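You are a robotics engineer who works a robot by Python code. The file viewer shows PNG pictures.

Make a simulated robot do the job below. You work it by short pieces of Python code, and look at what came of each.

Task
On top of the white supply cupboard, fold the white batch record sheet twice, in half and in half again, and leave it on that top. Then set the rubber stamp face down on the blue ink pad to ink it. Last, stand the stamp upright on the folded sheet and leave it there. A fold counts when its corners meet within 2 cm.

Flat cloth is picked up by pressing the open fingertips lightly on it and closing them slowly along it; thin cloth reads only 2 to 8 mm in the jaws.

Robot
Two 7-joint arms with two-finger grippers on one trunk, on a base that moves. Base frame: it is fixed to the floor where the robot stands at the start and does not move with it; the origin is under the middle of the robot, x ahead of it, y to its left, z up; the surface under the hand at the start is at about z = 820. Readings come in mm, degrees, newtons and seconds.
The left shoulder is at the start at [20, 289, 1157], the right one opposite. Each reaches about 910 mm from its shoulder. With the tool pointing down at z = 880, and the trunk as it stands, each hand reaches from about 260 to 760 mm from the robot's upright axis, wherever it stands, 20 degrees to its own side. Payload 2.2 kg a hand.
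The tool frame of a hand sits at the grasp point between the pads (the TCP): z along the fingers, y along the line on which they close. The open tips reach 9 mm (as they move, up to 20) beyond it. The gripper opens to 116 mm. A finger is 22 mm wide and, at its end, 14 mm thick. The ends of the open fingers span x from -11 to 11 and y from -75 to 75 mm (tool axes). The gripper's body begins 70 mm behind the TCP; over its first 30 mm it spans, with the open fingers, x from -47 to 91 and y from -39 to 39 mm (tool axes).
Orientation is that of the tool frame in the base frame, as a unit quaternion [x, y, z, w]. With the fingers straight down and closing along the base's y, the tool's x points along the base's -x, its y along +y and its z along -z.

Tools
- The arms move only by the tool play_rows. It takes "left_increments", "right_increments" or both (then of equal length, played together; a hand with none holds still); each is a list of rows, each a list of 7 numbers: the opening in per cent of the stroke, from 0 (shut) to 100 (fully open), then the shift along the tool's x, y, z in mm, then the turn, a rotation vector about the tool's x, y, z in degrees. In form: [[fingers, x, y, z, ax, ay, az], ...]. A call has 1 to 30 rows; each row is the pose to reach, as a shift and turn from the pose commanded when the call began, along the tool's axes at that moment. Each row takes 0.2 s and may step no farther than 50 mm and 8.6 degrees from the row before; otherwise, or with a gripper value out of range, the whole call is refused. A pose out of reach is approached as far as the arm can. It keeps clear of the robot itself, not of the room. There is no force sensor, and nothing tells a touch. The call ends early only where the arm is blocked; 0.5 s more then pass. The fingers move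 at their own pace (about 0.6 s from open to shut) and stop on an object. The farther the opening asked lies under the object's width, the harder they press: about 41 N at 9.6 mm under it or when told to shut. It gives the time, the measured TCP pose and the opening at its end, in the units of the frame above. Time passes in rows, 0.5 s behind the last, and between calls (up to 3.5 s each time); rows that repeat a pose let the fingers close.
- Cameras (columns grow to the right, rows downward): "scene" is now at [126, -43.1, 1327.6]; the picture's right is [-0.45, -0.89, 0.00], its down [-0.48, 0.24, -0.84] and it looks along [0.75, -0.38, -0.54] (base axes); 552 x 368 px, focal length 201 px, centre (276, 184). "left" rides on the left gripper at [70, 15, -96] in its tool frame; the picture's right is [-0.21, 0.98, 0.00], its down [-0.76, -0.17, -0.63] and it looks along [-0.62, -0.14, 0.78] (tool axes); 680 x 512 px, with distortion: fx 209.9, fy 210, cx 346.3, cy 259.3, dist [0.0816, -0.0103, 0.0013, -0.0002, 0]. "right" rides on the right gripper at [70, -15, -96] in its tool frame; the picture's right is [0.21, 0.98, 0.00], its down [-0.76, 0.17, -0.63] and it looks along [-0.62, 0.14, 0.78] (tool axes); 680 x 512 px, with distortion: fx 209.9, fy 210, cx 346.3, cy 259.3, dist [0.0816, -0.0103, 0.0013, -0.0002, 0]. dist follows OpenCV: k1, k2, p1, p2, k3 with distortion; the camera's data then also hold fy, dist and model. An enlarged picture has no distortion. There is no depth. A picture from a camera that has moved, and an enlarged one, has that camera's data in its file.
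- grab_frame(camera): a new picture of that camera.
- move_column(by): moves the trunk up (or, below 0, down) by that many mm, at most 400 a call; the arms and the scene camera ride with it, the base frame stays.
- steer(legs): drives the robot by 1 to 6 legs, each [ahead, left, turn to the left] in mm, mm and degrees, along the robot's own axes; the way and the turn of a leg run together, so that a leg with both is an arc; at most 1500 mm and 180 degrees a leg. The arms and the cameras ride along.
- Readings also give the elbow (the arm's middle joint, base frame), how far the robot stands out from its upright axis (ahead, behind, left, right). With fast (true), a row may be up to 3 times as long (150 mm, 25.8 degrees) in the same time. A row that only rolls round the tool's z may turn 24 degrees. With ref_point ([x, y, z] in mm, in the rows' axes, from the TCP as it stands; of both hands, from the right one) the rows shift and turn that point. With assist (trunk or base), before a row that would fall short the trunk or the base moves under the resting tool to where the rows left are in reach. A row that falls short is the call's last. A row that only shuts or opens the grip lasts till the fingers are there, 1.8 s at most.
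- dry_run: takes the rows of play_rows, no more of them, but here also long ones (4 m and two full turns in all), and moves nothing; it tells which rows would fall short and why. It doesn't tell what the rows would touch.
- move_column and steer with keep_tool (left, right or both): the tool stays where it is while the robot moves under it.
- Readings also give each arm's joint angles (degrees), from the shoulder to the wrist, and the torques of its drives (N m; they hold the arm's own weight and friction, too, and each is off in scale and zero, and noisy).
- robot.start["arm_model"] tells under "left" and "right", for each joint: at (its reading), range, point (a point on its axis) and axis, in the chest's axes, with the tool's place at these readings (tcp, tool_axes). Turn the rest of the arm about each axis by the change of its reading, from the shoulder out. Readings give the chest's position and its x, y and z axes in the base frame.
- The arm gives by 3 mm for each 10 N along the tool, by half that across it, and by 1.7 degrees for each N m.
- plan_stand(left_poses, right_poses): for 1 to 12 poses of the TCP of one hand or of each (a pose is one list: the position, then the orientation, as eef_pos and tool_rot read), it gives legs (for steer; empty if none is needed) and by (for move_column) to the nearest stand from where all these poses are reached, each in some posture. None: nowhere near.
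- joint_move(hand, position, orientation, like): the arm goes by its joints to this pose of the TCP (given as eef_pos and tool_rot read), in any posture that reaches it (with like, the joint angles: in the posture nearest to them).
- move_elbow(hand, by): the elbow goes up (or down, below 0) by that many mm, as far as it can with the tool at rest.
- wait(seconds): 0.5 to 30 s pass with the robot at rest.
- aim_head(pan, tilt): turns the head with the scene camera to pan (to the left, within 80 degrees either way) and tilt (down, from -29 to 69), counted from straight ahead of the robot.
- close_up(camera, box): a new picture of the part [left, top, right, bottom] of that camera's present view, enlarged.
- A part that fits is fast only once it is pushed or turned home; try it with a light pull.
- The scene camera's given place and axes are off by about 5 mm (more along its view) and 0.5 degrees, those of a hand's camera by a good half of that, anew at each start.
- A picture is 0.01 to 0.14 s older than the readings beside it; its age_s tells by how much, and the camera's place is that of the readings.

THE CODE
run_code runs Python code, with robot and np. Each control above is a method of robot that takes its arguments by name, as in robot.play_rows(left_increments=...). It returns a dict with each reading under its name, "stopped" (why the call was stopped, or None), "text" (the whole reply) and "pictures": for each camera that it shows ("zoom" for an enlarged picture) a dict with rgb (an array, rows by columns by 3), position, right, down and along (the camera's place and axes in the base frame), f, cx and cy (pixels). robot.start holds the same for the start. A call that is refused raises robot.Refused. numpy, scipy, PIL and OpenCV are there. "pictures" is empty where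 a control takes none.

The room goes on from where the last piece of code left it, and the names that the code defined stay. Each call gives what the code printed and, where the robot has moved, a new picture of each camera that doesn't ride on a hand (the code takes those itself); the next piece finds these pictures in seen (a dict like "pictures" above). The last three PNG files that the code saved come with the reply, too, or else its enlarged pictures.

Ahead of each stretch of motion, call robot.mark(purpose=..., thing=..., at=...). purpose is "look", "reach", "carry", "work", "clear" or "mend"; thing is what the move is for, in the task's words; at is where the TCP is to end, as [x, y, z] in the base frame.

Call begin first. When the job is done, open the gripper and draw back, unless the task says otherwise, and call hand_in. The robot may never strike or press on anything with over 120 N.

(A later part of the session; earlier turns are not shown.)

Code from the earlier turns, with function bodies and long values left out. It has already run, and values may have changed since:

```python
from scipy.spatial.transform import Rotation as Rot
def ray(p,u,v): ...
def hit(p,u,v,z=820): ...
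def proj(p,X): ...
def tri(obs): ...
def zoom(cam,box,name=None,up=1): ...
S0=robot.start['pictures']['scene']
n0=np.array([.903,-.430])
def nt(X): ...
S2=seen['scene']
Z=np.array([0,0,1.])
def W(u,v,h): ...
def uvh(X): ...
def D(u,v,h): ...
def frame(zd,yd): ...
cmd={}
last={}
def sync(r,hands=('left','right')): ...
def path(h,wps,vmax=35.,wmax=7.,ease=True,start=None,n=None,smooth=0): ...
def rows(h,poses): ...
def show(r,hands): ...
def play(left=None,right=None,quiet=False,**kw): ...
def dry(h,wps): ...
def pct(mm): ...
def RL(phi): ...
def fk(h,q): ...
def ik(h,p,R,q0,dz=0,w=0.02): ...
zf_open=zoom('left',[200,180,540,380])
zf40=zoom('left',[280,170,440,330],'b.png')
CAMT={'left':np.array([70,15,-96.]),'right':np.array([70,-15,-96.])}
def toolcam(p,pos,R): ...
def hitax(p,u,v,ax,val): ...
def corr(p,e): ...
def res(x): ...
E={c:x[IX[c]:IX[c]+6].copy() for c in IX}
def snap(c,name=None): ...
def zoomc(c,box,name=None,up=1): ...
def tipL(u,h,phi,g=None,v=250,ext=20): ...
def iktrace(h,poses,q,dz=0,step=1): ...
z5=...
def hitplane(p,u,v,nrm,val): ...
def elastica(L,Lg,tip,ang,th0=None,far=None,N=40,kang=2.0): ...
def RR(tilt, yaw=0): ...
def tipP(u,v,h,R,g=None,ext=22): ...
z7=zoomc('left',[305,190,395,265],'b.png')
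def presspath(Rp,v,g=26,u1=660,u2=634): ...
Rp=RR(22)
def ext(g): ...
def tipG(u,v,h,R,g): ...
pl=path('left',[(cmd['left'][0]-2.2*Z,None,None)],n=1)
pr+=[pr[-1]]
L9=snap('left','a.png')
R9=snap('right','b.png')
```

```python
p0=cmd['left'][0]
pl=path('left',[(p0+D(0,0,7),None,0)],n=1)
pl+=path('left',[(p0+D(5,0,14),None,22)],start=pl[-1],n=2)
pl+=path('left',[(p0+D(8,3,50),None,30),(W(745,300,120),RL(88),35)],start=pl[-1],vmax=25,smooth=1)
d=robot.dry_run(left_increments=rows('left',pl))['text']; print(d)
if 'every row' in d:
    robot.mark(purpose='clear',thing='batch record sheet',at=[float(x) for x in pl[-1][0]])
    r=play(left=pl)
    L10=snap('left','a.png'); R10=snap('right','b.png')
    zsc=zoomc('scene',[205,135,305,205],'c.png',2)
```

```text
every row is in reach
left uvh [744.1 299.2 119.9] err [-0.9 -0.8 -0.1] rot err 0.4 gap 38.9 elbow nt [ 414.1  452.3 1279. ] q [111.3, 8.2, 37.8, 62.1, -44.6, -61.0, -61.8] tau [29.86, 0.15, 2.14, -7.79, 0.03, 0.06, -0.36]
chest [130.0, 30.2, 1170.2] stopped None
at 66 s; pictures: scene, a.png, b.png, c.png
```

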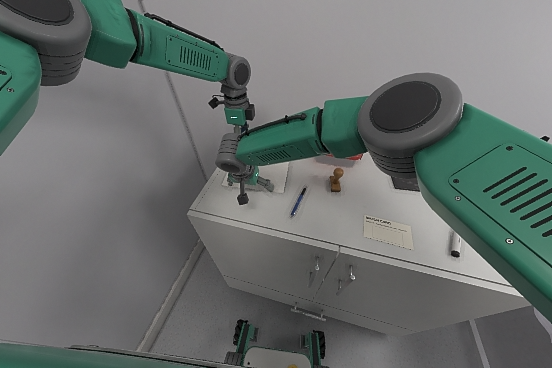

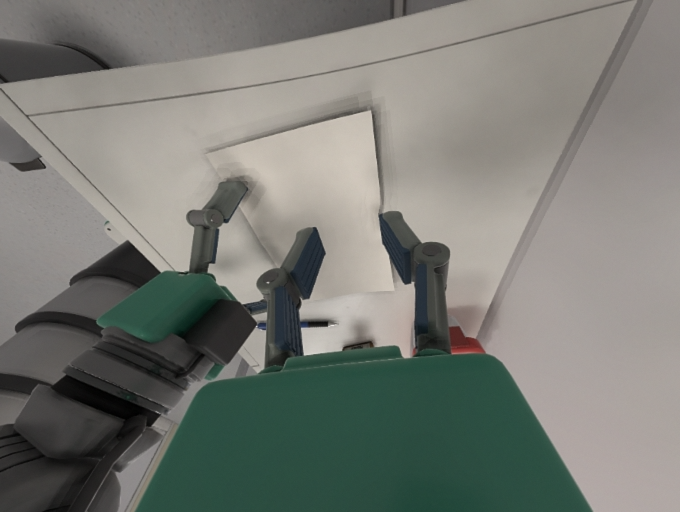

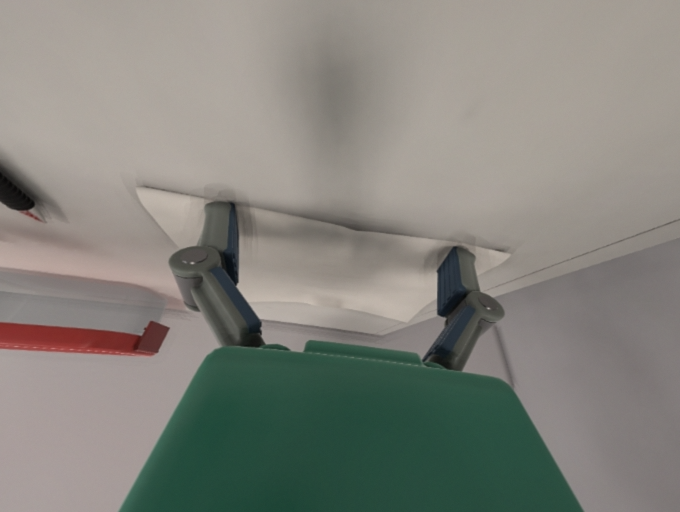

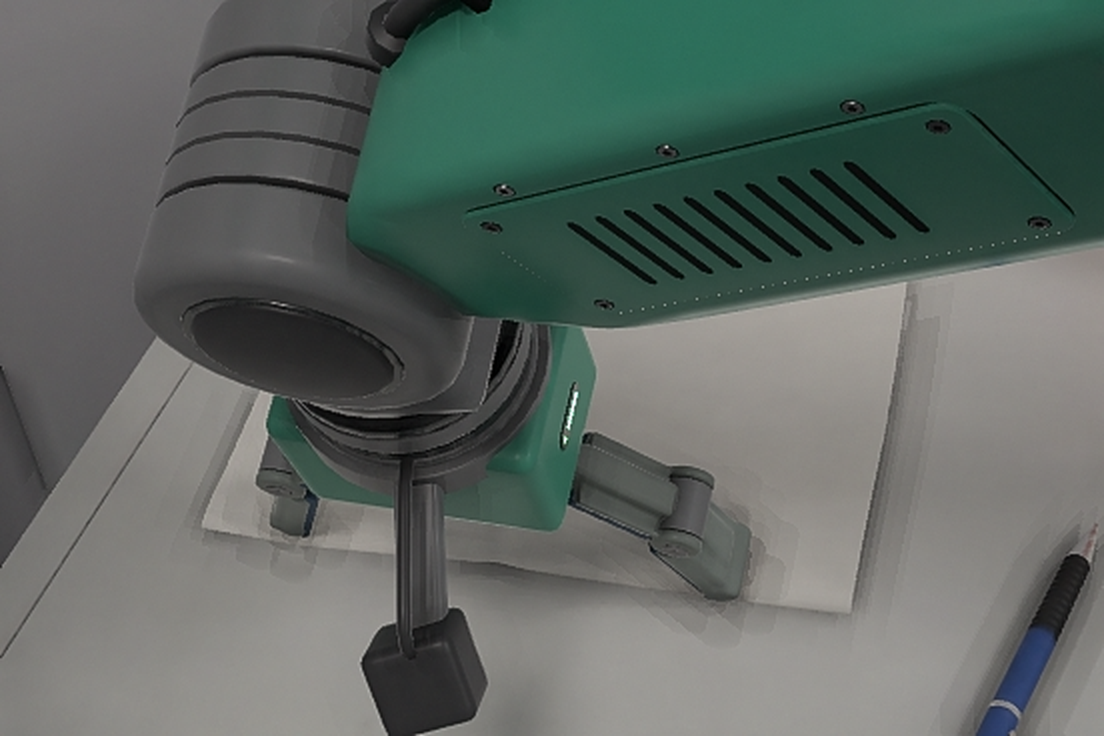

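```python
za=zoomc('left',[335,85,415,145],'a.png')
zb=zoomc('left',[350,250,420,305],'b.png')
zc=zoomc('left',[180,80,420,310],'c.png')
for n_,uv in dict(FL=(372,110),FR=(394,290),CL=(206,153)).items(): print(n_,[uvh(hit(L10,*uv,816+h)) for h in (2,8)])
print('left edge',[uvh(hit(L10,*uv,818)) for uv in [(20,81),(150,65),(300,41),(440,8)]])
```

```text
FL [array([779.1, 351.5,   2. ]), array([778.5, 352.2,   8. ])]
FR [array([782.3, 129.9,   2. ]), array([781.6, 136.8,   8. ])]
CL [array([631.6, 350.7,   2. ]), array([635.1, 351.4,   8. ])]
left edge [array([540.9, 412.5,   2. ]), array([630.6, 405.6,   2. ]), array([735.7, 398. ,   2. ]), array([827.7, 391.8,   2. ])]
at 66 s; pictures: a.png, b.png, c.png
```

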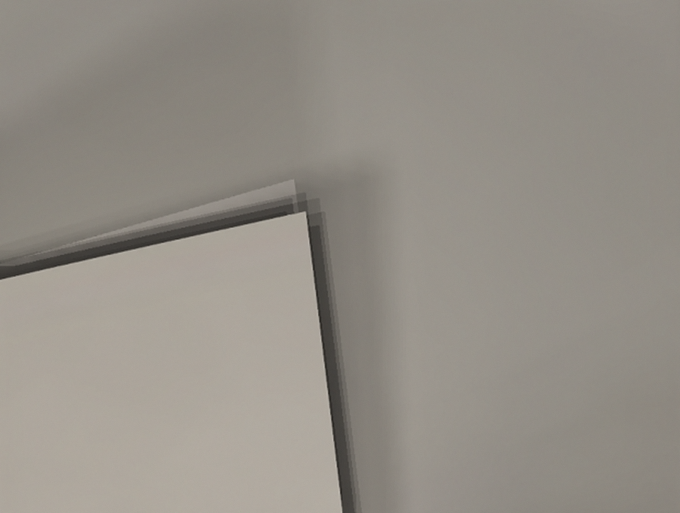

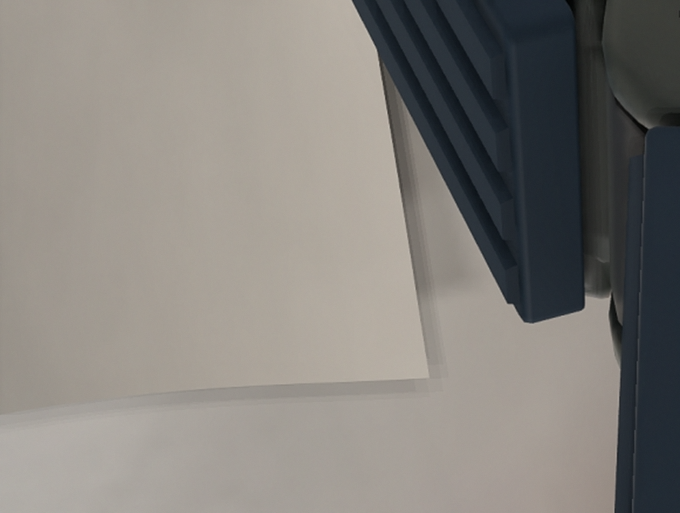

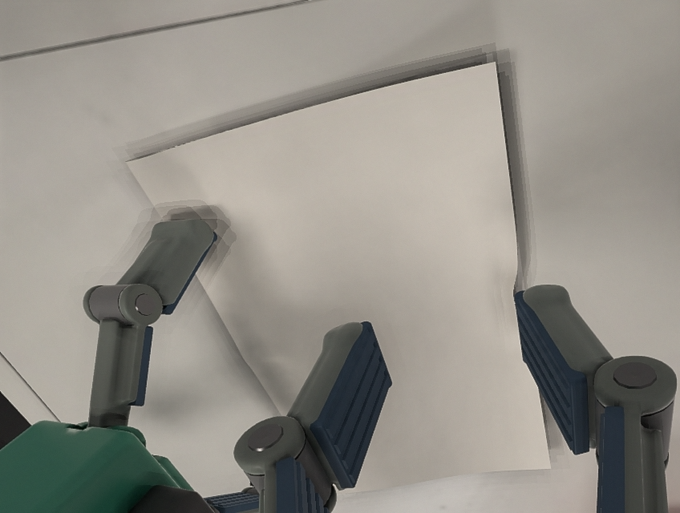

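```python
def sim(L,Lg,kang,mu,pts,far,th=None,verbose=True,sub=4,hold=None):
    P=np.array(pts,float); out=[]
    for i in range(len(P)):
        for s_ in (np.linspace(0,1,sub+1)[1:] if i else [1]):
            u,h,ph=P[i]*s_+P[max(i-1,0)]*(1-s_)
            for it in range(60):
                th,x,y,H,Nn=elastica(L,Lg,(u,h),np.radians(-ph),th0=th,far=far,kang=kang)
                if abs(H)<=mu*Nn+.5 or (hold is not None and i<=hold): break
                far+=np.sign(H)*1.5
        if verbose: print('  ',P[i],'far %.0f H/N %.2f N %.0f'%(far,H/max(Nn,1),Nn),'minu %.0f maxh %.0f'%(x.min(),y.max()),'a0 %.0f aend %.0f'%tuple(np.degrees(th[[0,-1]])),'flat',int((y<1).sum()*L/40))
        out.append(far)
    return out
p1=[(491,8,45),(488,38,52),(492,83,64),(515,123,78),(560,150,88),(600,160,95),(640,150,100),(680,120,102),(708,78,102),(728,54,98),(748,32,94),(762,13,91)]
for Lg,k,mu in ((60,.3,.2),(60,.3,.3),(70,.3,.2),(70,.3,.3),(70,1,.3)):
    print(Lg,k,mu,np.array(sim(285,Lg,k,mu,p1,773,verbose=False,sub=2)))
print('wall corner',[nt(hitplane(S0,*uv,np.r_[n0,0],935)) for uv in [(27,2),(88,130),(137,228)]],[nt(hitplane(S2,*uv,np.r_[n0,0],935)) for uv in [(139,2),(175,100),(204,175)]])
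```

```text
60 0.3 0.2 [ 773.   764.   743.   735.5  735.5  744.5  791.   863.   938.   981.5
 1016.  1038.5]
60 0.3 0.3 [773.  765.5 746.  737.  737.  737.  737.  737.  737.  737.  737.  737. ]
70 0.3 0.2 [ 773.   765.5  746.   738.5  738.5  759.5  806.   875.   942.5  983.
 1016.  1038.5]
70 0.3 0.3 [ 773.   765.5  747.5  740.   740.   740.   777.5  854.   936.5  978.5
 1014.5 1034. ]
70 1 0.3 [ 773.   765.5  746.   738.5  738.5  741.5  783.5  857.   932.   974.
 1007.  1023.5]
wall corner [array([ 935. ,  724.3, 1458.3]), array([ 935. ,  736. , 1078.6]), array([935. , 740.3, 545.6])] [array([ 935. ,  741.7, 1214.1]), array([935. , 747.6, 897.1]), array([935. , 745.9, 433.3])]
at 66 s; pictures: none, as the robot has not moved
```

```python
for Lg,k in ((63,.3),(63,.08),(75,.3)):
  for ph2 in (95,120):
    p2=[(15,8,40),(30,45,55),(55,80,75),(90,100,90),(125,100,ph2),(155,85,ph2),(178,60,ph2),(190,35,ph2),(195,15,ph2),(195,4,ph2)]
    print(Lg,k,ph2); sim(195,Lg,k,.28,p2,210,sub=2,hold=99)
```

```text
63 0.3 95
   [15.  8. 40.] far 210 H/N -0.10 N 248 minu 19 maxh 6 a0 -25 aend 0 flat 175
   [30. 45. 55.] far 210 H/N 0.09 N 150 minu 33 maxh 41 a0 -50 aend -0 flat 107
   [55. 80. 75.] far 210 H/N 0.13 N 127 minu 57 maxh 75 a0 -72 aend 0 flat 73
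   [ 90. 100.  90.] far 210 H/N 0.40 N 165 minu 90 maxh 95 a0 -91 aend 1 flat 73
   [125. 100.  95.] far 210 H/N 0.43 N 257 minu 106 maxh 95 a0 -106 aend 1 flat 78
   [155.  85.  95.] far 210 H/N 0.29 N 377 minu 111 maxh 81 a0 -120 aend 0 flat 87
   [178.  60.  95.] far 210 H/N 0.10 N 481 minu 112 maxh 56 a0 -133 aend 0 flat 87
   [190.  35.  95.] far 210 H/N -0.07 N 529 minu 113 maxh 36 a0 -143 aend 0 flat 87
   [195.  15.  95.] far 210 H/N -0.20 N 539 minu 115 maxh 32 a0 -149 aend 1 flat 82
   [195.   4.  95.] far 210 H/N -0.27 N 539 minu 115 maxh 31 a0 -152 aend 1 flat 87
63 0.3 120
   [15.  8. 40.] far 210 H/N -0.10 N 248 minu 19 maxh 6 a0 -25 aend 0 flat 175
   [30. 45. 55.] far 210 H/N 0.09 N 150 minu 33 maxh 41 a0 -50 aend -0 flat 107
   [55. 80. 75.] far 210 H/N 0.13 N 127 minu 57 maxh 75 a0 -72 aend 0 flat 73
   [ 90. 100.  90.] far 210 H/N 0.40 N 165 minu 90 maxh 95 a0 -91 aend 1 flat 73
   [125. 100. 120.] far 210 H/N 0.35 N 214 minu 104 maxh 96 a0 -121 aend 1 flat 73
   [155.  85. 120.] far 210 H/N 0.28 N 325 minu 110 maxh 81 a0 -134 aend 0 flat 82
   [178.  60. 120.] far 210 H/N 0.11 N 428 minu 112 maxh 57 a0 -148 aend 0 flat 87
   [190.  35. 120.] far 210 H/N -0.05 N 483 minu 113 maxh 38 a0 -158 aend 0 flat 82
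   [195.  15. 120.] far 210 H/N -0.17 N 500 minu 115 maxh 34 a0 -165 aend 1 flat 82
   [195.   4. 120.] far 210 H/N -0.24 N 505 minu 116 maxh 33 a0 -169 aend 1 flat 78
63 0.08 95
   [15.  8. 40.] far 210 H/N -0.09 N 186 minu 20 maxh 7 a0 -17 aend -0 flat 165
   [30. 45. 55.] far 210 H/N 0.17 N 148 minu 33 maxh 41 a0 -47 aend -0 flat 107
   [55. 80. 75.] far 210 H/N 0.20 N 130 minu 57 maxh 75 a0 -69 aend 0 flat 78
   [ 90. 100.  90.] far 210 H/N 0.39 N 163 minu 89 maxh 95 a0 -92 aend 1 flat 68
   [125. 100.  95.] far 210 H/N 0.39 N 231 minu 105 maxh 96 a0 -115 aend 1 flat 78
   [155.  85.  95.] far 210 H/N 0.27 N 313 minu 110 maxh 82 a0 -138 aend 0 flat 82
   [178.  60.  95.] far 210 H/N 0.11 N 380 minu 112 maxh 58 a0 -161 aend 0 flat 82
   [190.  35.  95.] far 210 H/N -0.03 N 413 minu 114 maxh 43 a0 -180 aend 1 flat 82
   [195.  15.  95.] far 210 H/N -0.14 N 421 minu 117 maxh 39 a0 -193 aend 1 flat 78
   [195.   4.  95.] far 210 H/N -0.20 N 423 minu 118 maxh 37 a0 -200 aend 1 flat 73
63 0.08 120
   [15.  8. 40.] far 210 H/N -0.09 N 186 minu 20 maxh 7 a0 -17 aend -0 flat 165
   [30. 45. 55.] far 210 H/N 0.17 N 148 minu 33 maxh 41 a0 -47 aend -0 flat 107
   [55. 80. 75.] far 210 H/N 0.20 N 130 minu 57 maxh 75 a0 -69 aend 0 flat 78
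   [ 90. 100.  90.] far 210 H/N 0.39 N 163 minu 89 maxh 95 a0 -92 aend 1 flat 68
   [125. 100. 120.] far 210 H/N 0.35 N 213 minu 104 maxh 96 a0 -121 aend 1 flat 73
   [155.  85. 120.] far 210 H/N 0.26 N 291 minu 109 maxh 82 a0 -144 aend 0 flat 82
   [178.  60. 120.] far 210 H/N 0.11 N 357 minu 112 maxh 59 a0 -167 aend 0 flat 82
   [190.  35. 120.] far 210 H/N -0.03 N 391 minu 115 maxh 45 a0 -186 aend 1 flat 78
   [195.  15. 120.] far 210 H/N -0.14 N 401 minu 118 maxh 40 a0 -199 aend 1 flat 78
   [195.   4. 120.] far 210 H/N -0.20 N 404 minu 119 maxh 39 a0 -206 aend 1 flat 73
75 0.3 95
   [15.  8. 40.] far 210 H/N -0.08 N 298 minu 19 maxh 6 a0 -25 aend -0 flat 175
   [30. 45. 55.] far 210 H/N 0.16 N 161 minu 33 maxh 41 a0 -49 aend 0 flat 102
   [55. 80. 75.] far 210 H/N 0.29 N 148 minu 57 maxh 75 a0 -71 aend 1 flat 73
   [ 90. 100.  90.] far 210 H/N 0.52 N 207 minu 90 maxh 95 a0 -91 aend 1 flat 68
   [125. 100.  95.] far 210 H/N 0.50 N 348 minu 108 maxh 95 a0 -106 aend 2 flat 78
   [155.  85.  95.] far 210 H/N 0.32 N 545 minu 113 maxh 81 a0 -119 aend 2 flat 87
   [178.  60.  95.] far 210 H/N 0.10 N 711 minu 113 maxh 56 a0 -133 aend 2 flat 87
   [190.  35.  95.] far 210 H/N -0.09 N 776 minu 112 maxh 36 a0 -143 aend 3 flat 87
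   [195.  15.  95.] far 210 H/N -0.23 N 778 minu 113 maxh 33 a0 -149 aend 3 flat 82
   [195.   4.  95.] far 210 H/N -0.31 N 774 minu 113 maxh 31 a0 -152 aend 3 flat 87
75 0.3 120
   [15.  8. 40.] far 210 H/N -0.08 N 298 minu 19 maxh 6 a0 -25 aend -0 flat 175
   [30. 45. 55.] far 210 H/N 0.16 N 161 minu 33 maxh 41 a0 -49 aend 0 flat 102
   [55. 80. 75.] far 210 H/N 0.29 N 148 minu 57 maxh 75 a0 -71 aend 1 flat 73
   [ 90. 100.  90.] far 210 H/N 0.52 N 207 minu 90 maxh 95 a0 -91 aend 1 flat 68
   [125. 100. 120.] far 210 H/N 0.41 N 283 minu 105 maxh 96 a0 -121 aend 1 flat 73
   [155.  85. 120.] far 210 H/N 0.30 N 459 minu 111 maxh 82 a0 -134 aend 2 flat 82
   [178.  60. 120.] far 210 H/N 0.10 N 622 minu 113 maxh 57 a0 -148 aend 2 flat 87
   [190.  35. 120.] far 210 H/N -0.07 N 700 minu 113 maxh 39 a0 -159 aend 2 flat 82
   [195.  15. 120.] far 210 H/N -0.21 N 717 minu 114 maxh 35 a0 -165 aend 3 flat 78
   [195.   4. 120.] far 210 H/N -0.29 N 720 minu 114 maxh 34 a0 -169 aend 3 flat 78
at 66 s; pictures: none, as the robot has not moved
```

```python
Rh=RR(35)
def edgeP(u,v,h,R,g):  # lower edge of the leaning fingertips at (u,v,h)
    p=tipG(u,v,h,R,g); return (p[0]-11*R.apply([1,0,0]),R,g)
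pr=path('right',[(cmd['right'][0]+D(-3,0,16),None,95),edgeP(632,205,32,RR(29),50),edgeP(640,167,20,Rh,14)],vmax=20,wmax=4,smooth=1)
pr2=path('right',[edgeP(640,167,1.5,Rh,14)],start=pr[-1],n=3)
def turnpose(s):
    return edgeP(640+(652-640)*s,167+14*s-32*s*(1-s)*(1.2-s),1.8,RR(35,90*s),14)
ss=np.cumsum(np.r_[.4,.8,np.ones(12),.8,.4]); ss/=ss[-1]
pr3=[turnpose(s) for s in ss]
print(len(pr+pr2+pr3),robot.dry_run(right_increments=rows('right',(pr+pr2+pr3)[:30]))['text'])
q=iktrace('right',pr+pr2+pr3,np.array(last['r']['right_joint angles']),dz=14,step=5)
robot.mark(purpose='reach',thing='batch record sheet',at=[float(x) for x in pr2[-1][0]])
r=play(right=pr)
L11=snap('left','a.png'); R11=snap('right','b.png')
zsc=zoomc('scene',[205,135,305,205],'c.png',2)
```

```text
26 every row is in reach
0 [ 95.6 -20.5  54.1  61.  -89.9 -58.3  90.5] 0.0 [ 469.5   -3.1 1185.2]
5 [ 105.9  -13.4   48.1   85.3 -107.2  -55.   114.5] 0.0 [ 484.9  -45.8 1246.9]
10 [ 104.4  -12.8   45.6   86.7 -112.5  -52.8  117. ] 0.0 [ 489.   -49.6 1236.9]
15 [ 106.8   -6.2   41.6   92.4 -125.4  -32.4  100.6] 0.0 [ 501.9  -90.9 1252.9]
20 [ 110.7   -9.    29.9   87.  -129.7   -0.7   83.9] 0.0 [ 492.6  -79.7 1272.4]
25 [ 108.8  -13.2   21.6   74.3 -141.4   26.    78.1] 0.0 [ 488.1  -58.  1257.3]
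right uvh [639.4 167.5  42.2] err [1.3 0.5 0.3] rot err 0.3 gap 14.9 elbow nt [ 482.   -47.7 1256.6] q [108.0, -13.4, 46.0, 88.3, -108.8, -53.5, 118.1] tau [21.17, 3.55, 6.32, -4.55, -0.5, -0.19, 0.02]
chest [131.5, 28.8, 1169.0] stopped None
at 68 s; pictures: scene, a.png, b.png, c.png
```

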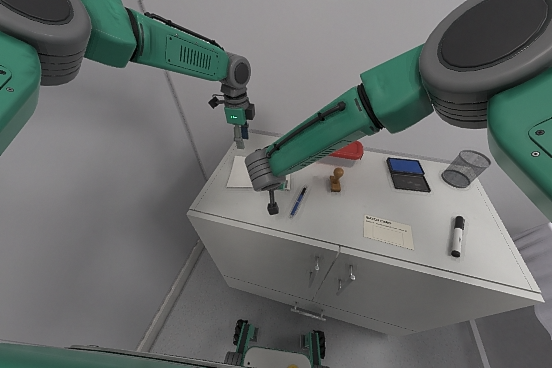

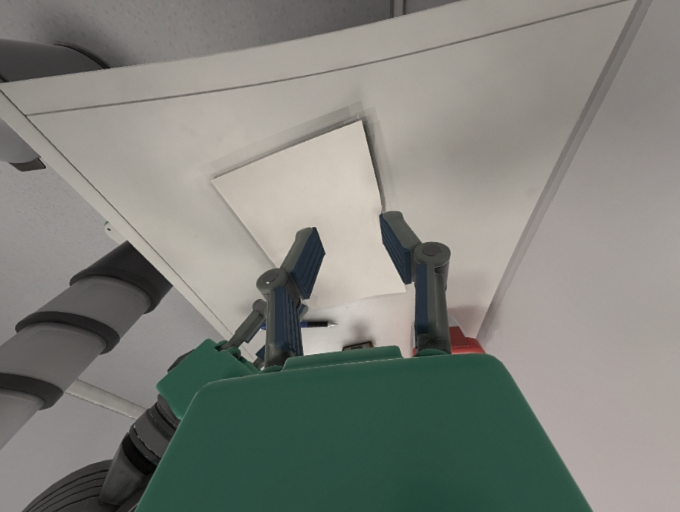

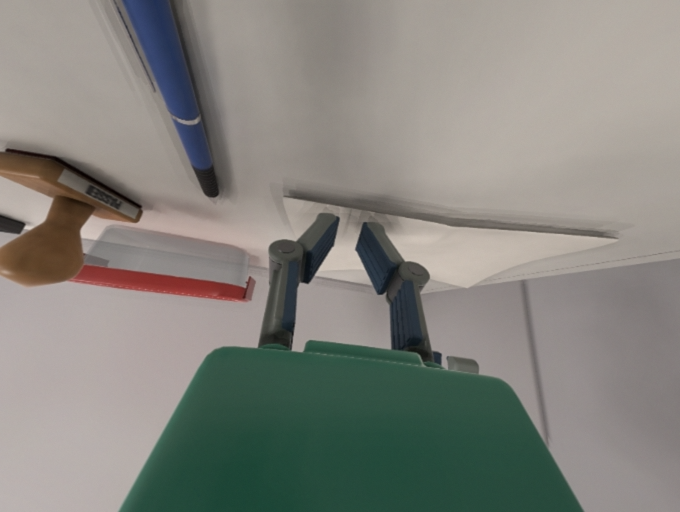

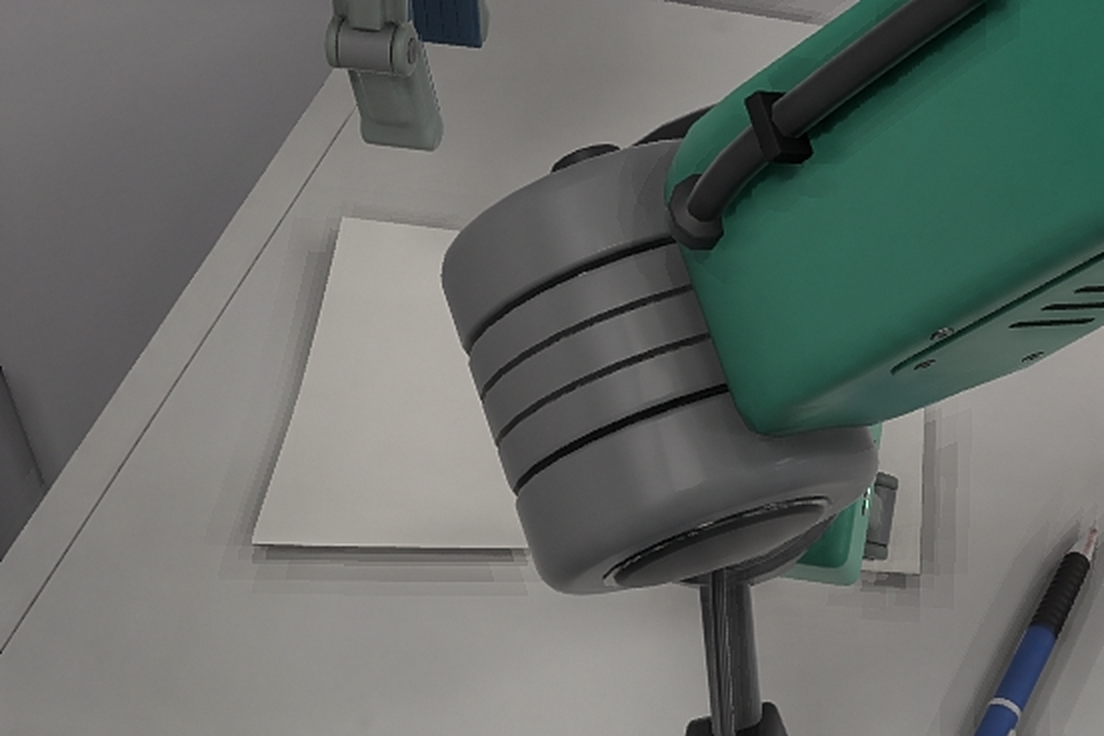

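```python
X,e=tri([(L11,211,179),(zsc,253/2,545/2),(R11,619,240)]); print('CL',uvh(X),e); CL=uvh(X)
X,e=tri([(L11,362,121),(zsc,342/2,217/2),(R11,468,288)]); print('FL',uvh(X),e)
X,e=tri([(zsc,920/2,574/2),(R11,283,197)]); print('CR',uvh(X),e); CR=uvh(X)
print('FR',[uvh(hit(L11,405,292,816+h)) for h in (4,12)])
print('angle',np.degrees(np.arctan2(-(CL-CR)[0],(CL-CR)[1])),np.linalg.norm(CL-CR))
za=zoomc('left',[325,95,405,155],'a.png')
zr=zoomc('right',[260,170,630,310],'b.png')
```

```text
CL [625.1 330.7   6.4] [0.4, 2.6, 2.5]
FL [769.2 348.   16.2] [0.5, 1.8, 1.4]
CR [646.7 124.1  11. ] [0.9, 0.9]
FR [array([798.1, 124. ,   4. ]), array([796.5, 133.5,  12. ])]
angle 5.97524223301439 207.75582072916694
at 68 s; pictures: a.png, b.png
```

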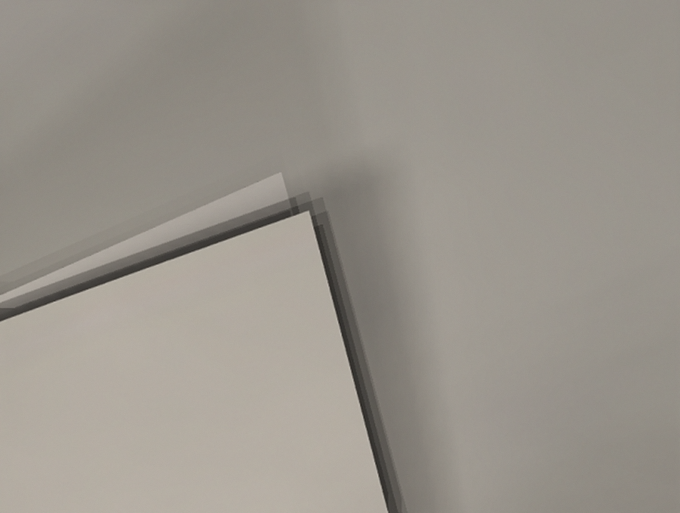

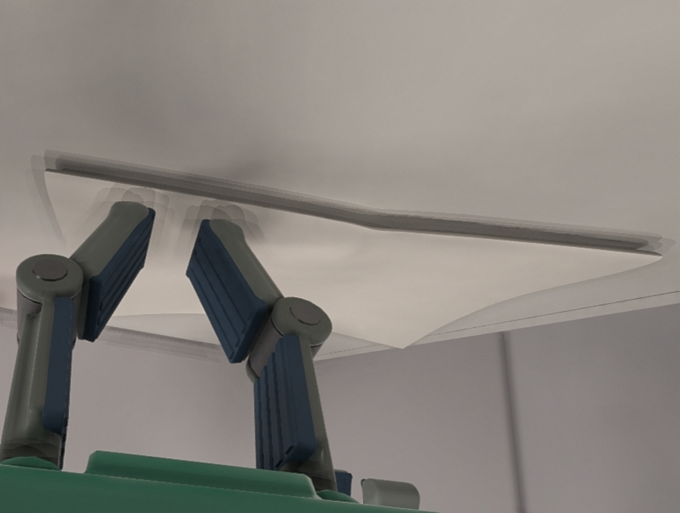

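```python
pr2=path('right',[edgeP(651,146,20,RR(35,6),14),edgeP(651,146,1.5,RR(35,6),14)],n=5)
def turnpose(s): return edgeP(651-1*s,146+35*s**1.6,1.8,RR(35,6+84*s),14)
pr3=[turnpose(s) for s in ss]
pr=pr2+[pr2[-1]]+pr3
pl=path('left',[tipL(600,110,85,45,v=285),tipL(470,68,56,52,v=252)],n=18,smooth=2)
pl=[cmd['left']]*4+pl
d=robot.dry_run(left_increments=rows('left',pl),right_increments=rows('right',pr))['text']; print(len(pl),len(pr),d)
if 'every row' in d:
    robot.mark(purpose='work',thing='batch record sheet',at=[float(x) for x in pr[-1][0]])
    r=play(left=pl,right=pr)
    L12=snap('left','a.png'); R12=snap('right','b.png')
    zsc=zoomc('scene',[190,150,310,250],'c.png',2)
```

```text
22 22 every row is in reach
left uvh [459.2 250.6  84. ] err [ 0.4 -1.4 -0.6] rot err 0.5 gap 58.8 elbow nt [ 377.4  434.7 1364.5] q [126.1, 5.9, 33.4, 144.0, -142.4, -57.6, 60.0] tau [18.79, 1.18, 0.84, 1.38, -0.31, -0.68, -0.23]
right uvh [651.3 178.1  26.7] err [ 1.3 -1.1  3. ] rot err 0.4 gap 14.9 elbow nt [ 488.5  -61.7 1265.5] q [110.2, -12.8, 22.1, 76.6, -139.7, 24.8, 76.5] tau [20.16, 2.11, 2.15, -3.5, -0.04, 0.23, 0.08]
chest [127.9, 28.3, 1171.4] stopped None
at 75 s; pictures: scene, a.png, b.png, c.png
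```

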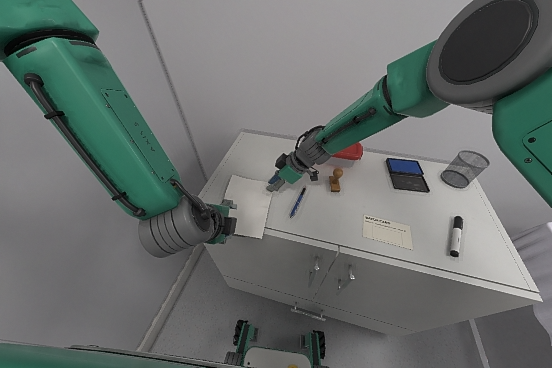

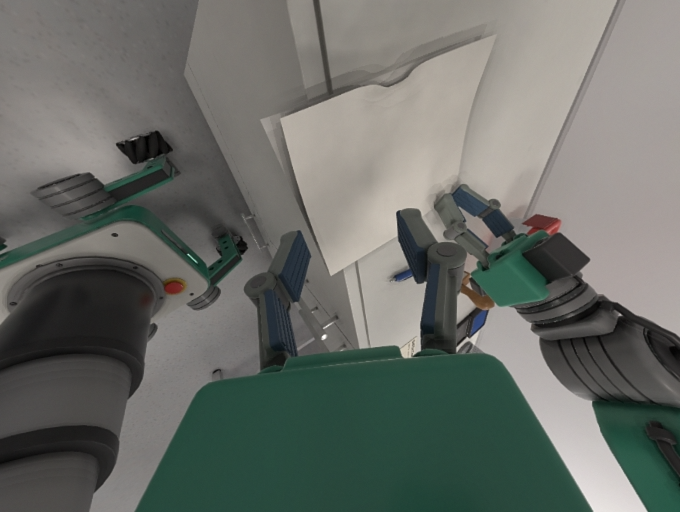

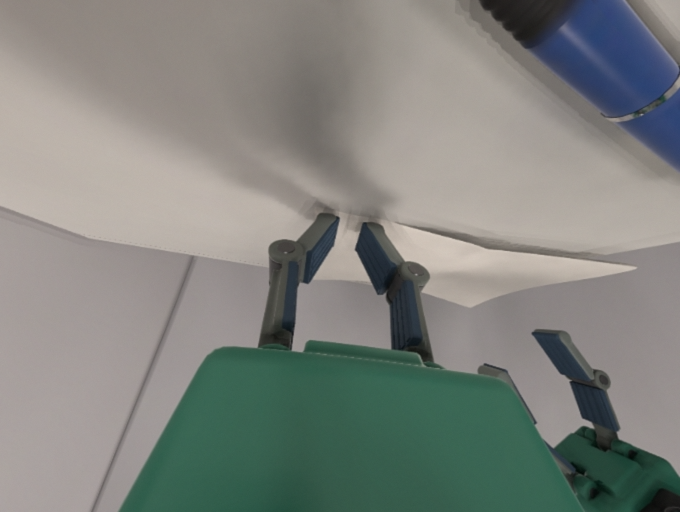

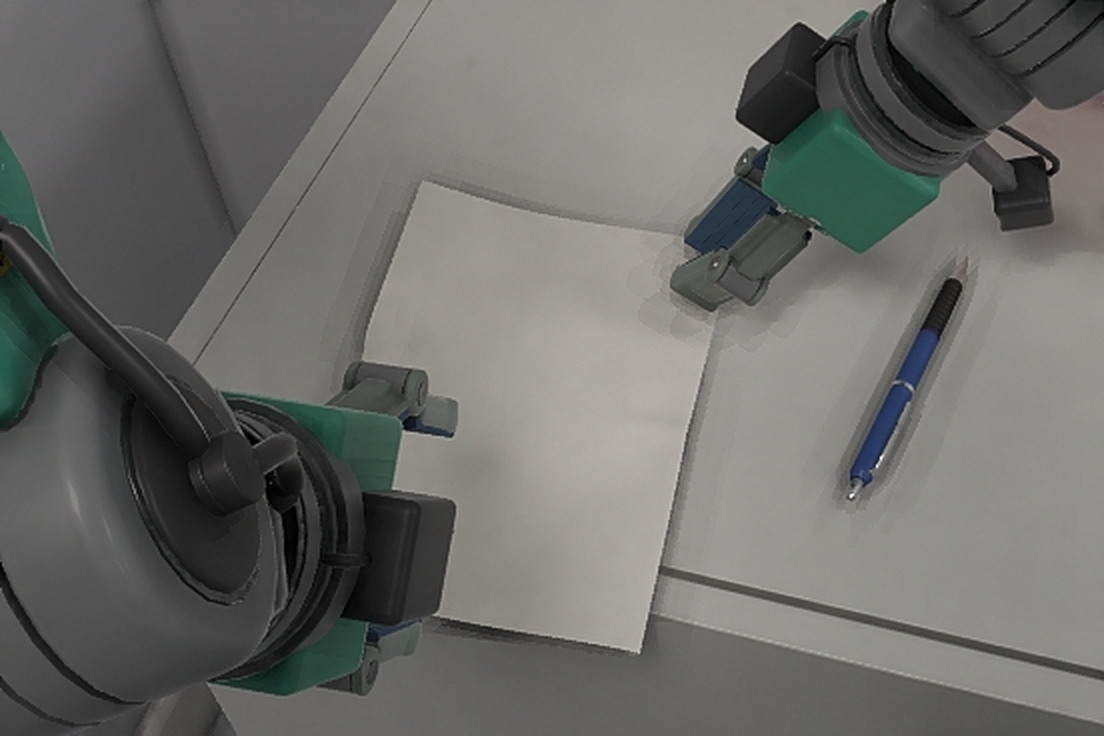

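```python
X,e=tri([(L12,330,275.5),(zsc,640/2,654/2),(R12,638,268)]); print('near crease corner',uvh(X),e)
X,e=tri([(L12,280,119),(R12,471,307)]); print('near top corner',uvh(X),e)
print('near bottom corner',[uvh(hit(L12,261,119,816+h)) for h in (-3,2)])
X,e=tri([(L12,496,35),(zsc,422/2,181/2)]); print('far top corner',uvh(X),e)
print('far edge',[uvh(hit(zsc,a/2,b/2,816+6)) for a,b in [(560,217),(680,235)]],[uvh(hit(L12,a,b,816+6)) for a,b in [(468,130),(459,180)]])
za=zoomc('left',[240,60,440,290],'a.png')
zb=zoomc('left',[360,10,520,130],'b.png')
```

```text
near crease corner [467.2 173.3   5. ] [2.7, 1.9, 1.7]
near top corner [465.  317.   26.5] [1.6, 1.6]
near bottom corner [array([463.9, 318.9,  -3. ]), array([462.6, 319.1,   2. ])]
far top corner [667.3 323.7  22.4] [0.8, 0.8]
far edge [array([671.4, 260.2,   6. ]), array([670.9, 202.9,   6. ])] [array([678.2, 255.6,   6. ]), array([675.7, 201.3,   6. ])]
at 75 s; pictures: a.png, b.png
```

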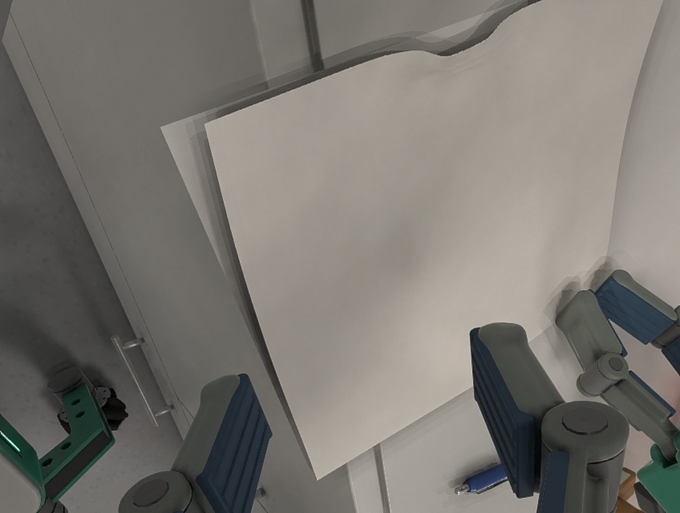

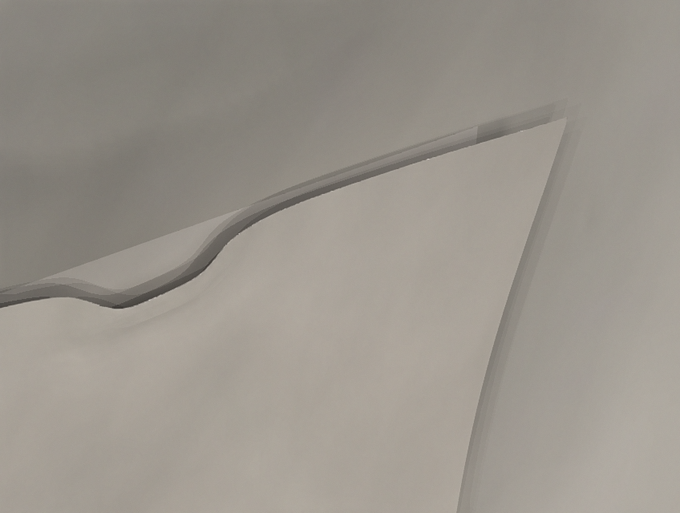

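```python
def lowL(u,h,phi,g,v=249):
    f=np.radians(phi); half=max(g*1.16-1,0)/2
    return tipL(u+half*np.sin(f),h+half*np.cos(f),phi,g,v=v,ext=ext(g))
pl=path('left',[lowL(445,10,47,52),lowL(448,-16,45,52),lowL(478,-16,45,52)],vmax=18,wmax=4,smooth=1)
pl2=[lowL(479,-11,45,42),lowL(480,-6,45,32),lowL(482,-1,45,22),lowL(484,4,45,12),lowL(485,8,45,4),lowL(486,10,45,0),lowL(486,10,45,0),lowL(486,10,45,0)]
d=robot.dry_run(left_increments=rows('left',pl+pl2))['text']; print(len(pl),d)
if 'every row' in d:
    robot.mark(purpose='reach',thing='batch record sheet',at=[float(x) for x in pl2[-1][0]])
    r=play(left=pl)
    z13=zoomc('left',[250,130,490,310],'a.png'); zr=zoomc('right',[420,210,680,380],'b.png')
```

```text
7 every row is in reach
left uvh [485.1 245.9  18.8] err [ 0.2 -3.1 -0.2] rot err 0.2 gap 58.4 elbow nt [ 426.9  408.2 1272.2] q [110.1, 0.2, 27.7, 136.3, -157.2, -74.5, 68.3] tau [21.29, 1.33, 1.59, 2.81, -0.29, -0.88, -0.26]
chest [128.0, 28.1, 1171.4] stopped None
at 76 s; pictures: scene, a.png, b.png
```

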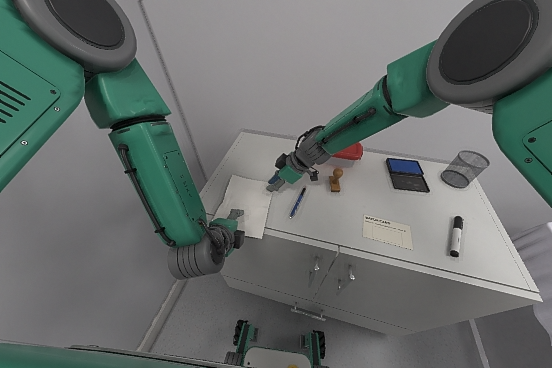

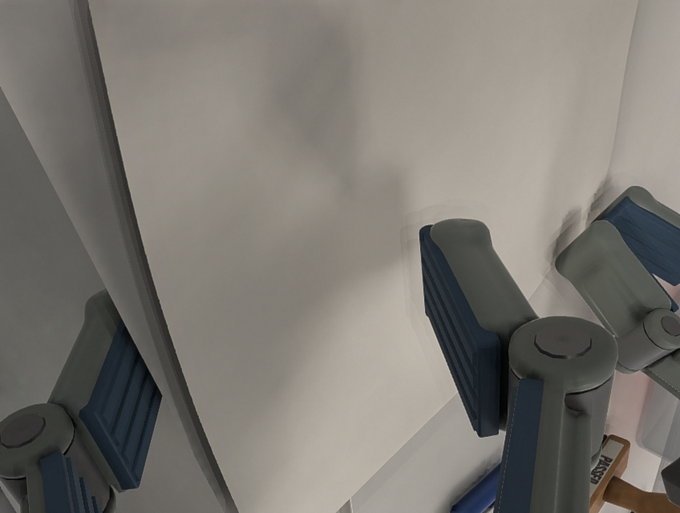

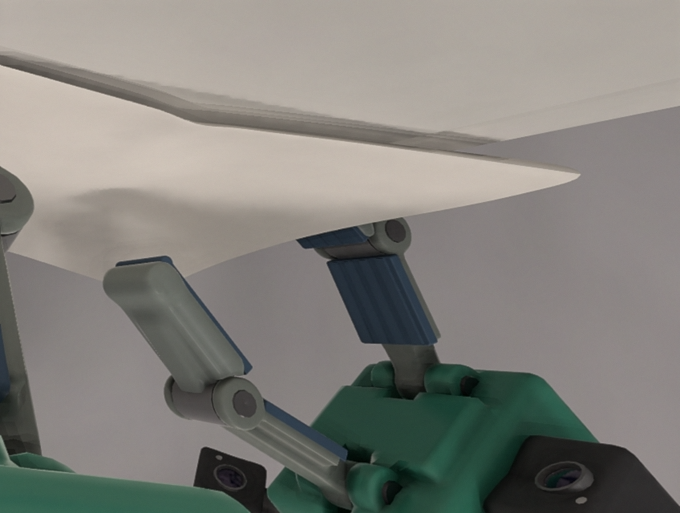

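```python
r=play(left=pl2)
z13=zoomc('left',[270,150,450,300],'a.png'); zr=zoomc('right',[420,210,680,380],'b.png')
zsc=zoomc('scene',[190,150,310,250],'c.png',2)
```

```text
left uvh [473.7 246.8  20.9] err [-0.4 -2.2 -1. ] rot err 0.4 gap 1.4 elbow nt [ 431.1  404.2 1269.6] q [109.8, -0.2, 28.1, 138.1, -157.0, -76.4, 69.1] tau [20.08, 1.26, 0.76, 3.59, -0.23, -0.72, -0.32]
chest [127.9, 28.1, 1171.4] stopped None
at 80 s; pictures: scene, a.png, b.png, c.png
```

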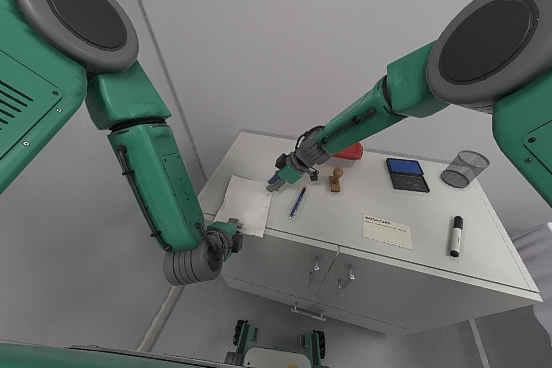

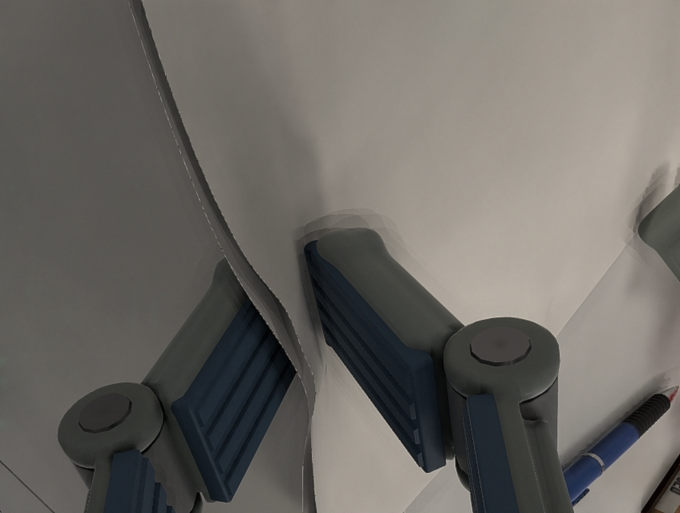

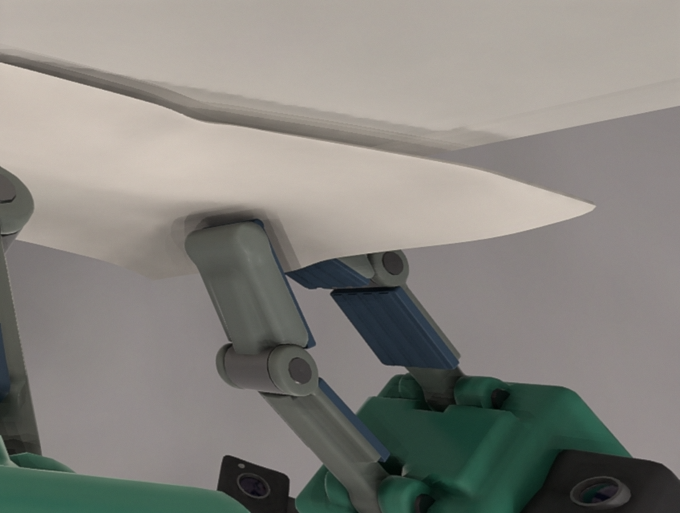

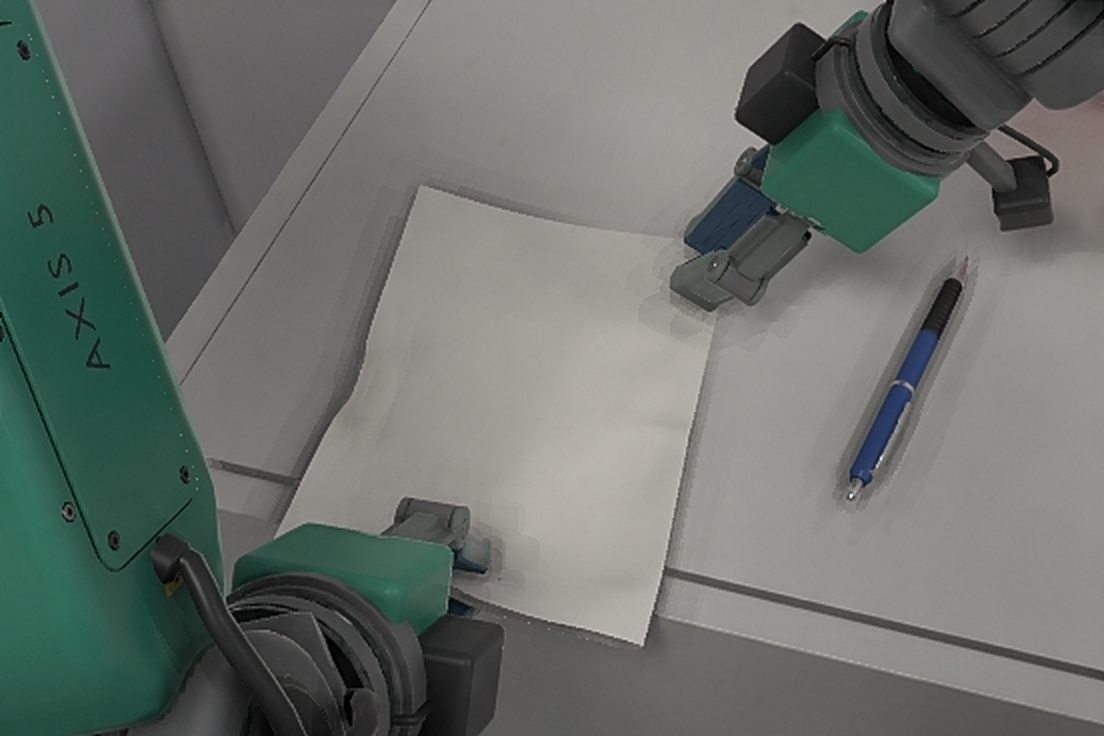

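```python
def tL(u,h,phi,g=0,v=249): return tipL(u,h,phi,g,v=v,ext=ext(g))
wp=[tL(500,44,58),tL(525,77,75),tL(558,94,89),tL(585,94,98)]
pl=path('left',wp,vmax=14,wmax=4,smooth=1)
rest=path('left',[tL(620,82,104),tL(640,62,105)],start=pl[-1],vmax=14)
d=robot.dry_run(left_increments=rows('left',pl+rest))['text']; print(len(pl),d)
if 'every row' in d:
    robot.mark(purpose='work',thing='batch record sheet',at=[float(x) for x in tL(656,6,105)[0]])
    r=play(left=pl)
    L14=snap('left','a.png'); R14=snap('right','b.png')
    zsc=zoomc('scene',[190,140,310,240],'c.png',2)
```

```text
15 every row is in reach
left uvh [586.1 247.8 109.9] err [-1.3 -1.2 -0.7] rot err 0.3 gap 1.4 elbow nt [ 389.1  480.6 1328.5] q [119.5, 13.6, 41.7, 94.7, -49.6, -57.1, -41.7] tau [24.63, 0.27, 2.87, -4.71, -0.08, -0.02, -0.23]
chest [130.6, 27.8, 1171.3] stopped None
at 88 s; pictures: scene, a.png, b.png, c.png
```

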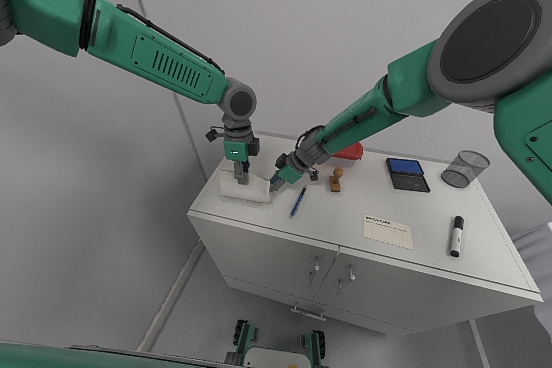

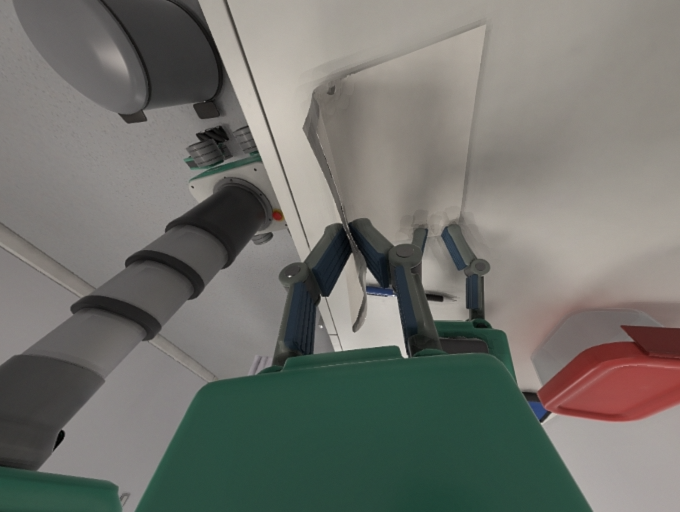

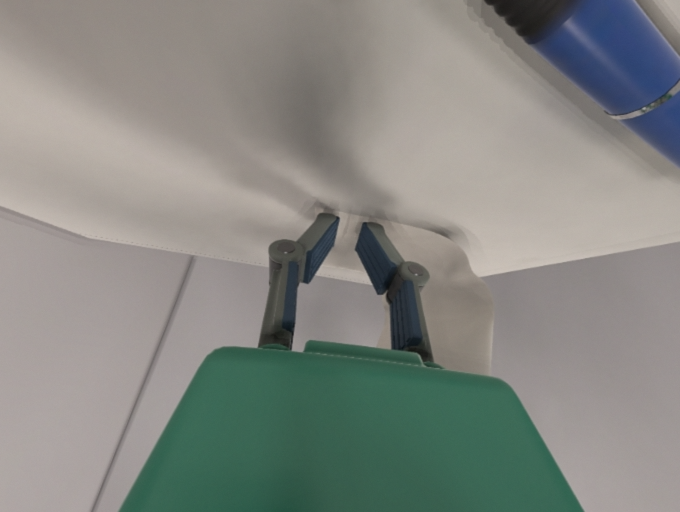

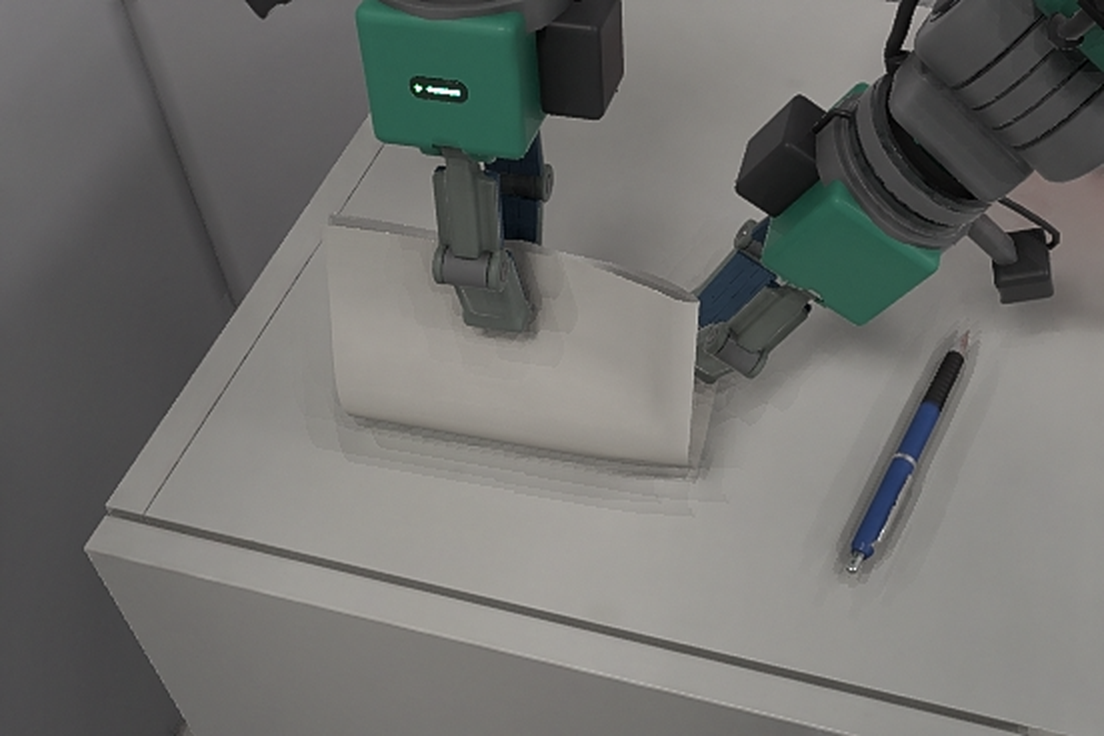

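```python
pl=path('left',[tL(618,80,104),tL(640,58,106)],vmax=14,wmax=4,smooth=1)
r=play(left=pl)
L14=snap('left','a.png'); R14=snap('right','b.png')
zsc=zoomc('scene',[205,150,305,220],'c.png',2)
print('far edge',[uvh(hit(L14,*uv,816+6)) for uv in [(400,20)]])
```

```text
left uvh [645.  248.8  72.5] err [ 0.4 -0.2 -1.6] rot err 0.3 gap 1.4 elbow nt [ 422.6  451.5 1256.2] q [106.7, 8.0, 43.5, 69.9, -43.2, -70.5, -54.8] tau [29.32, 1.01, 2.39, -5.89, 0.07, -0.1, -0.18]
chest [131.0, 27.5, 1171.3] stopped None
far edge [array([669.2, 335.5,   6. ])]
at 94 s; pictures: scene, a.png, b.png, c.png
```

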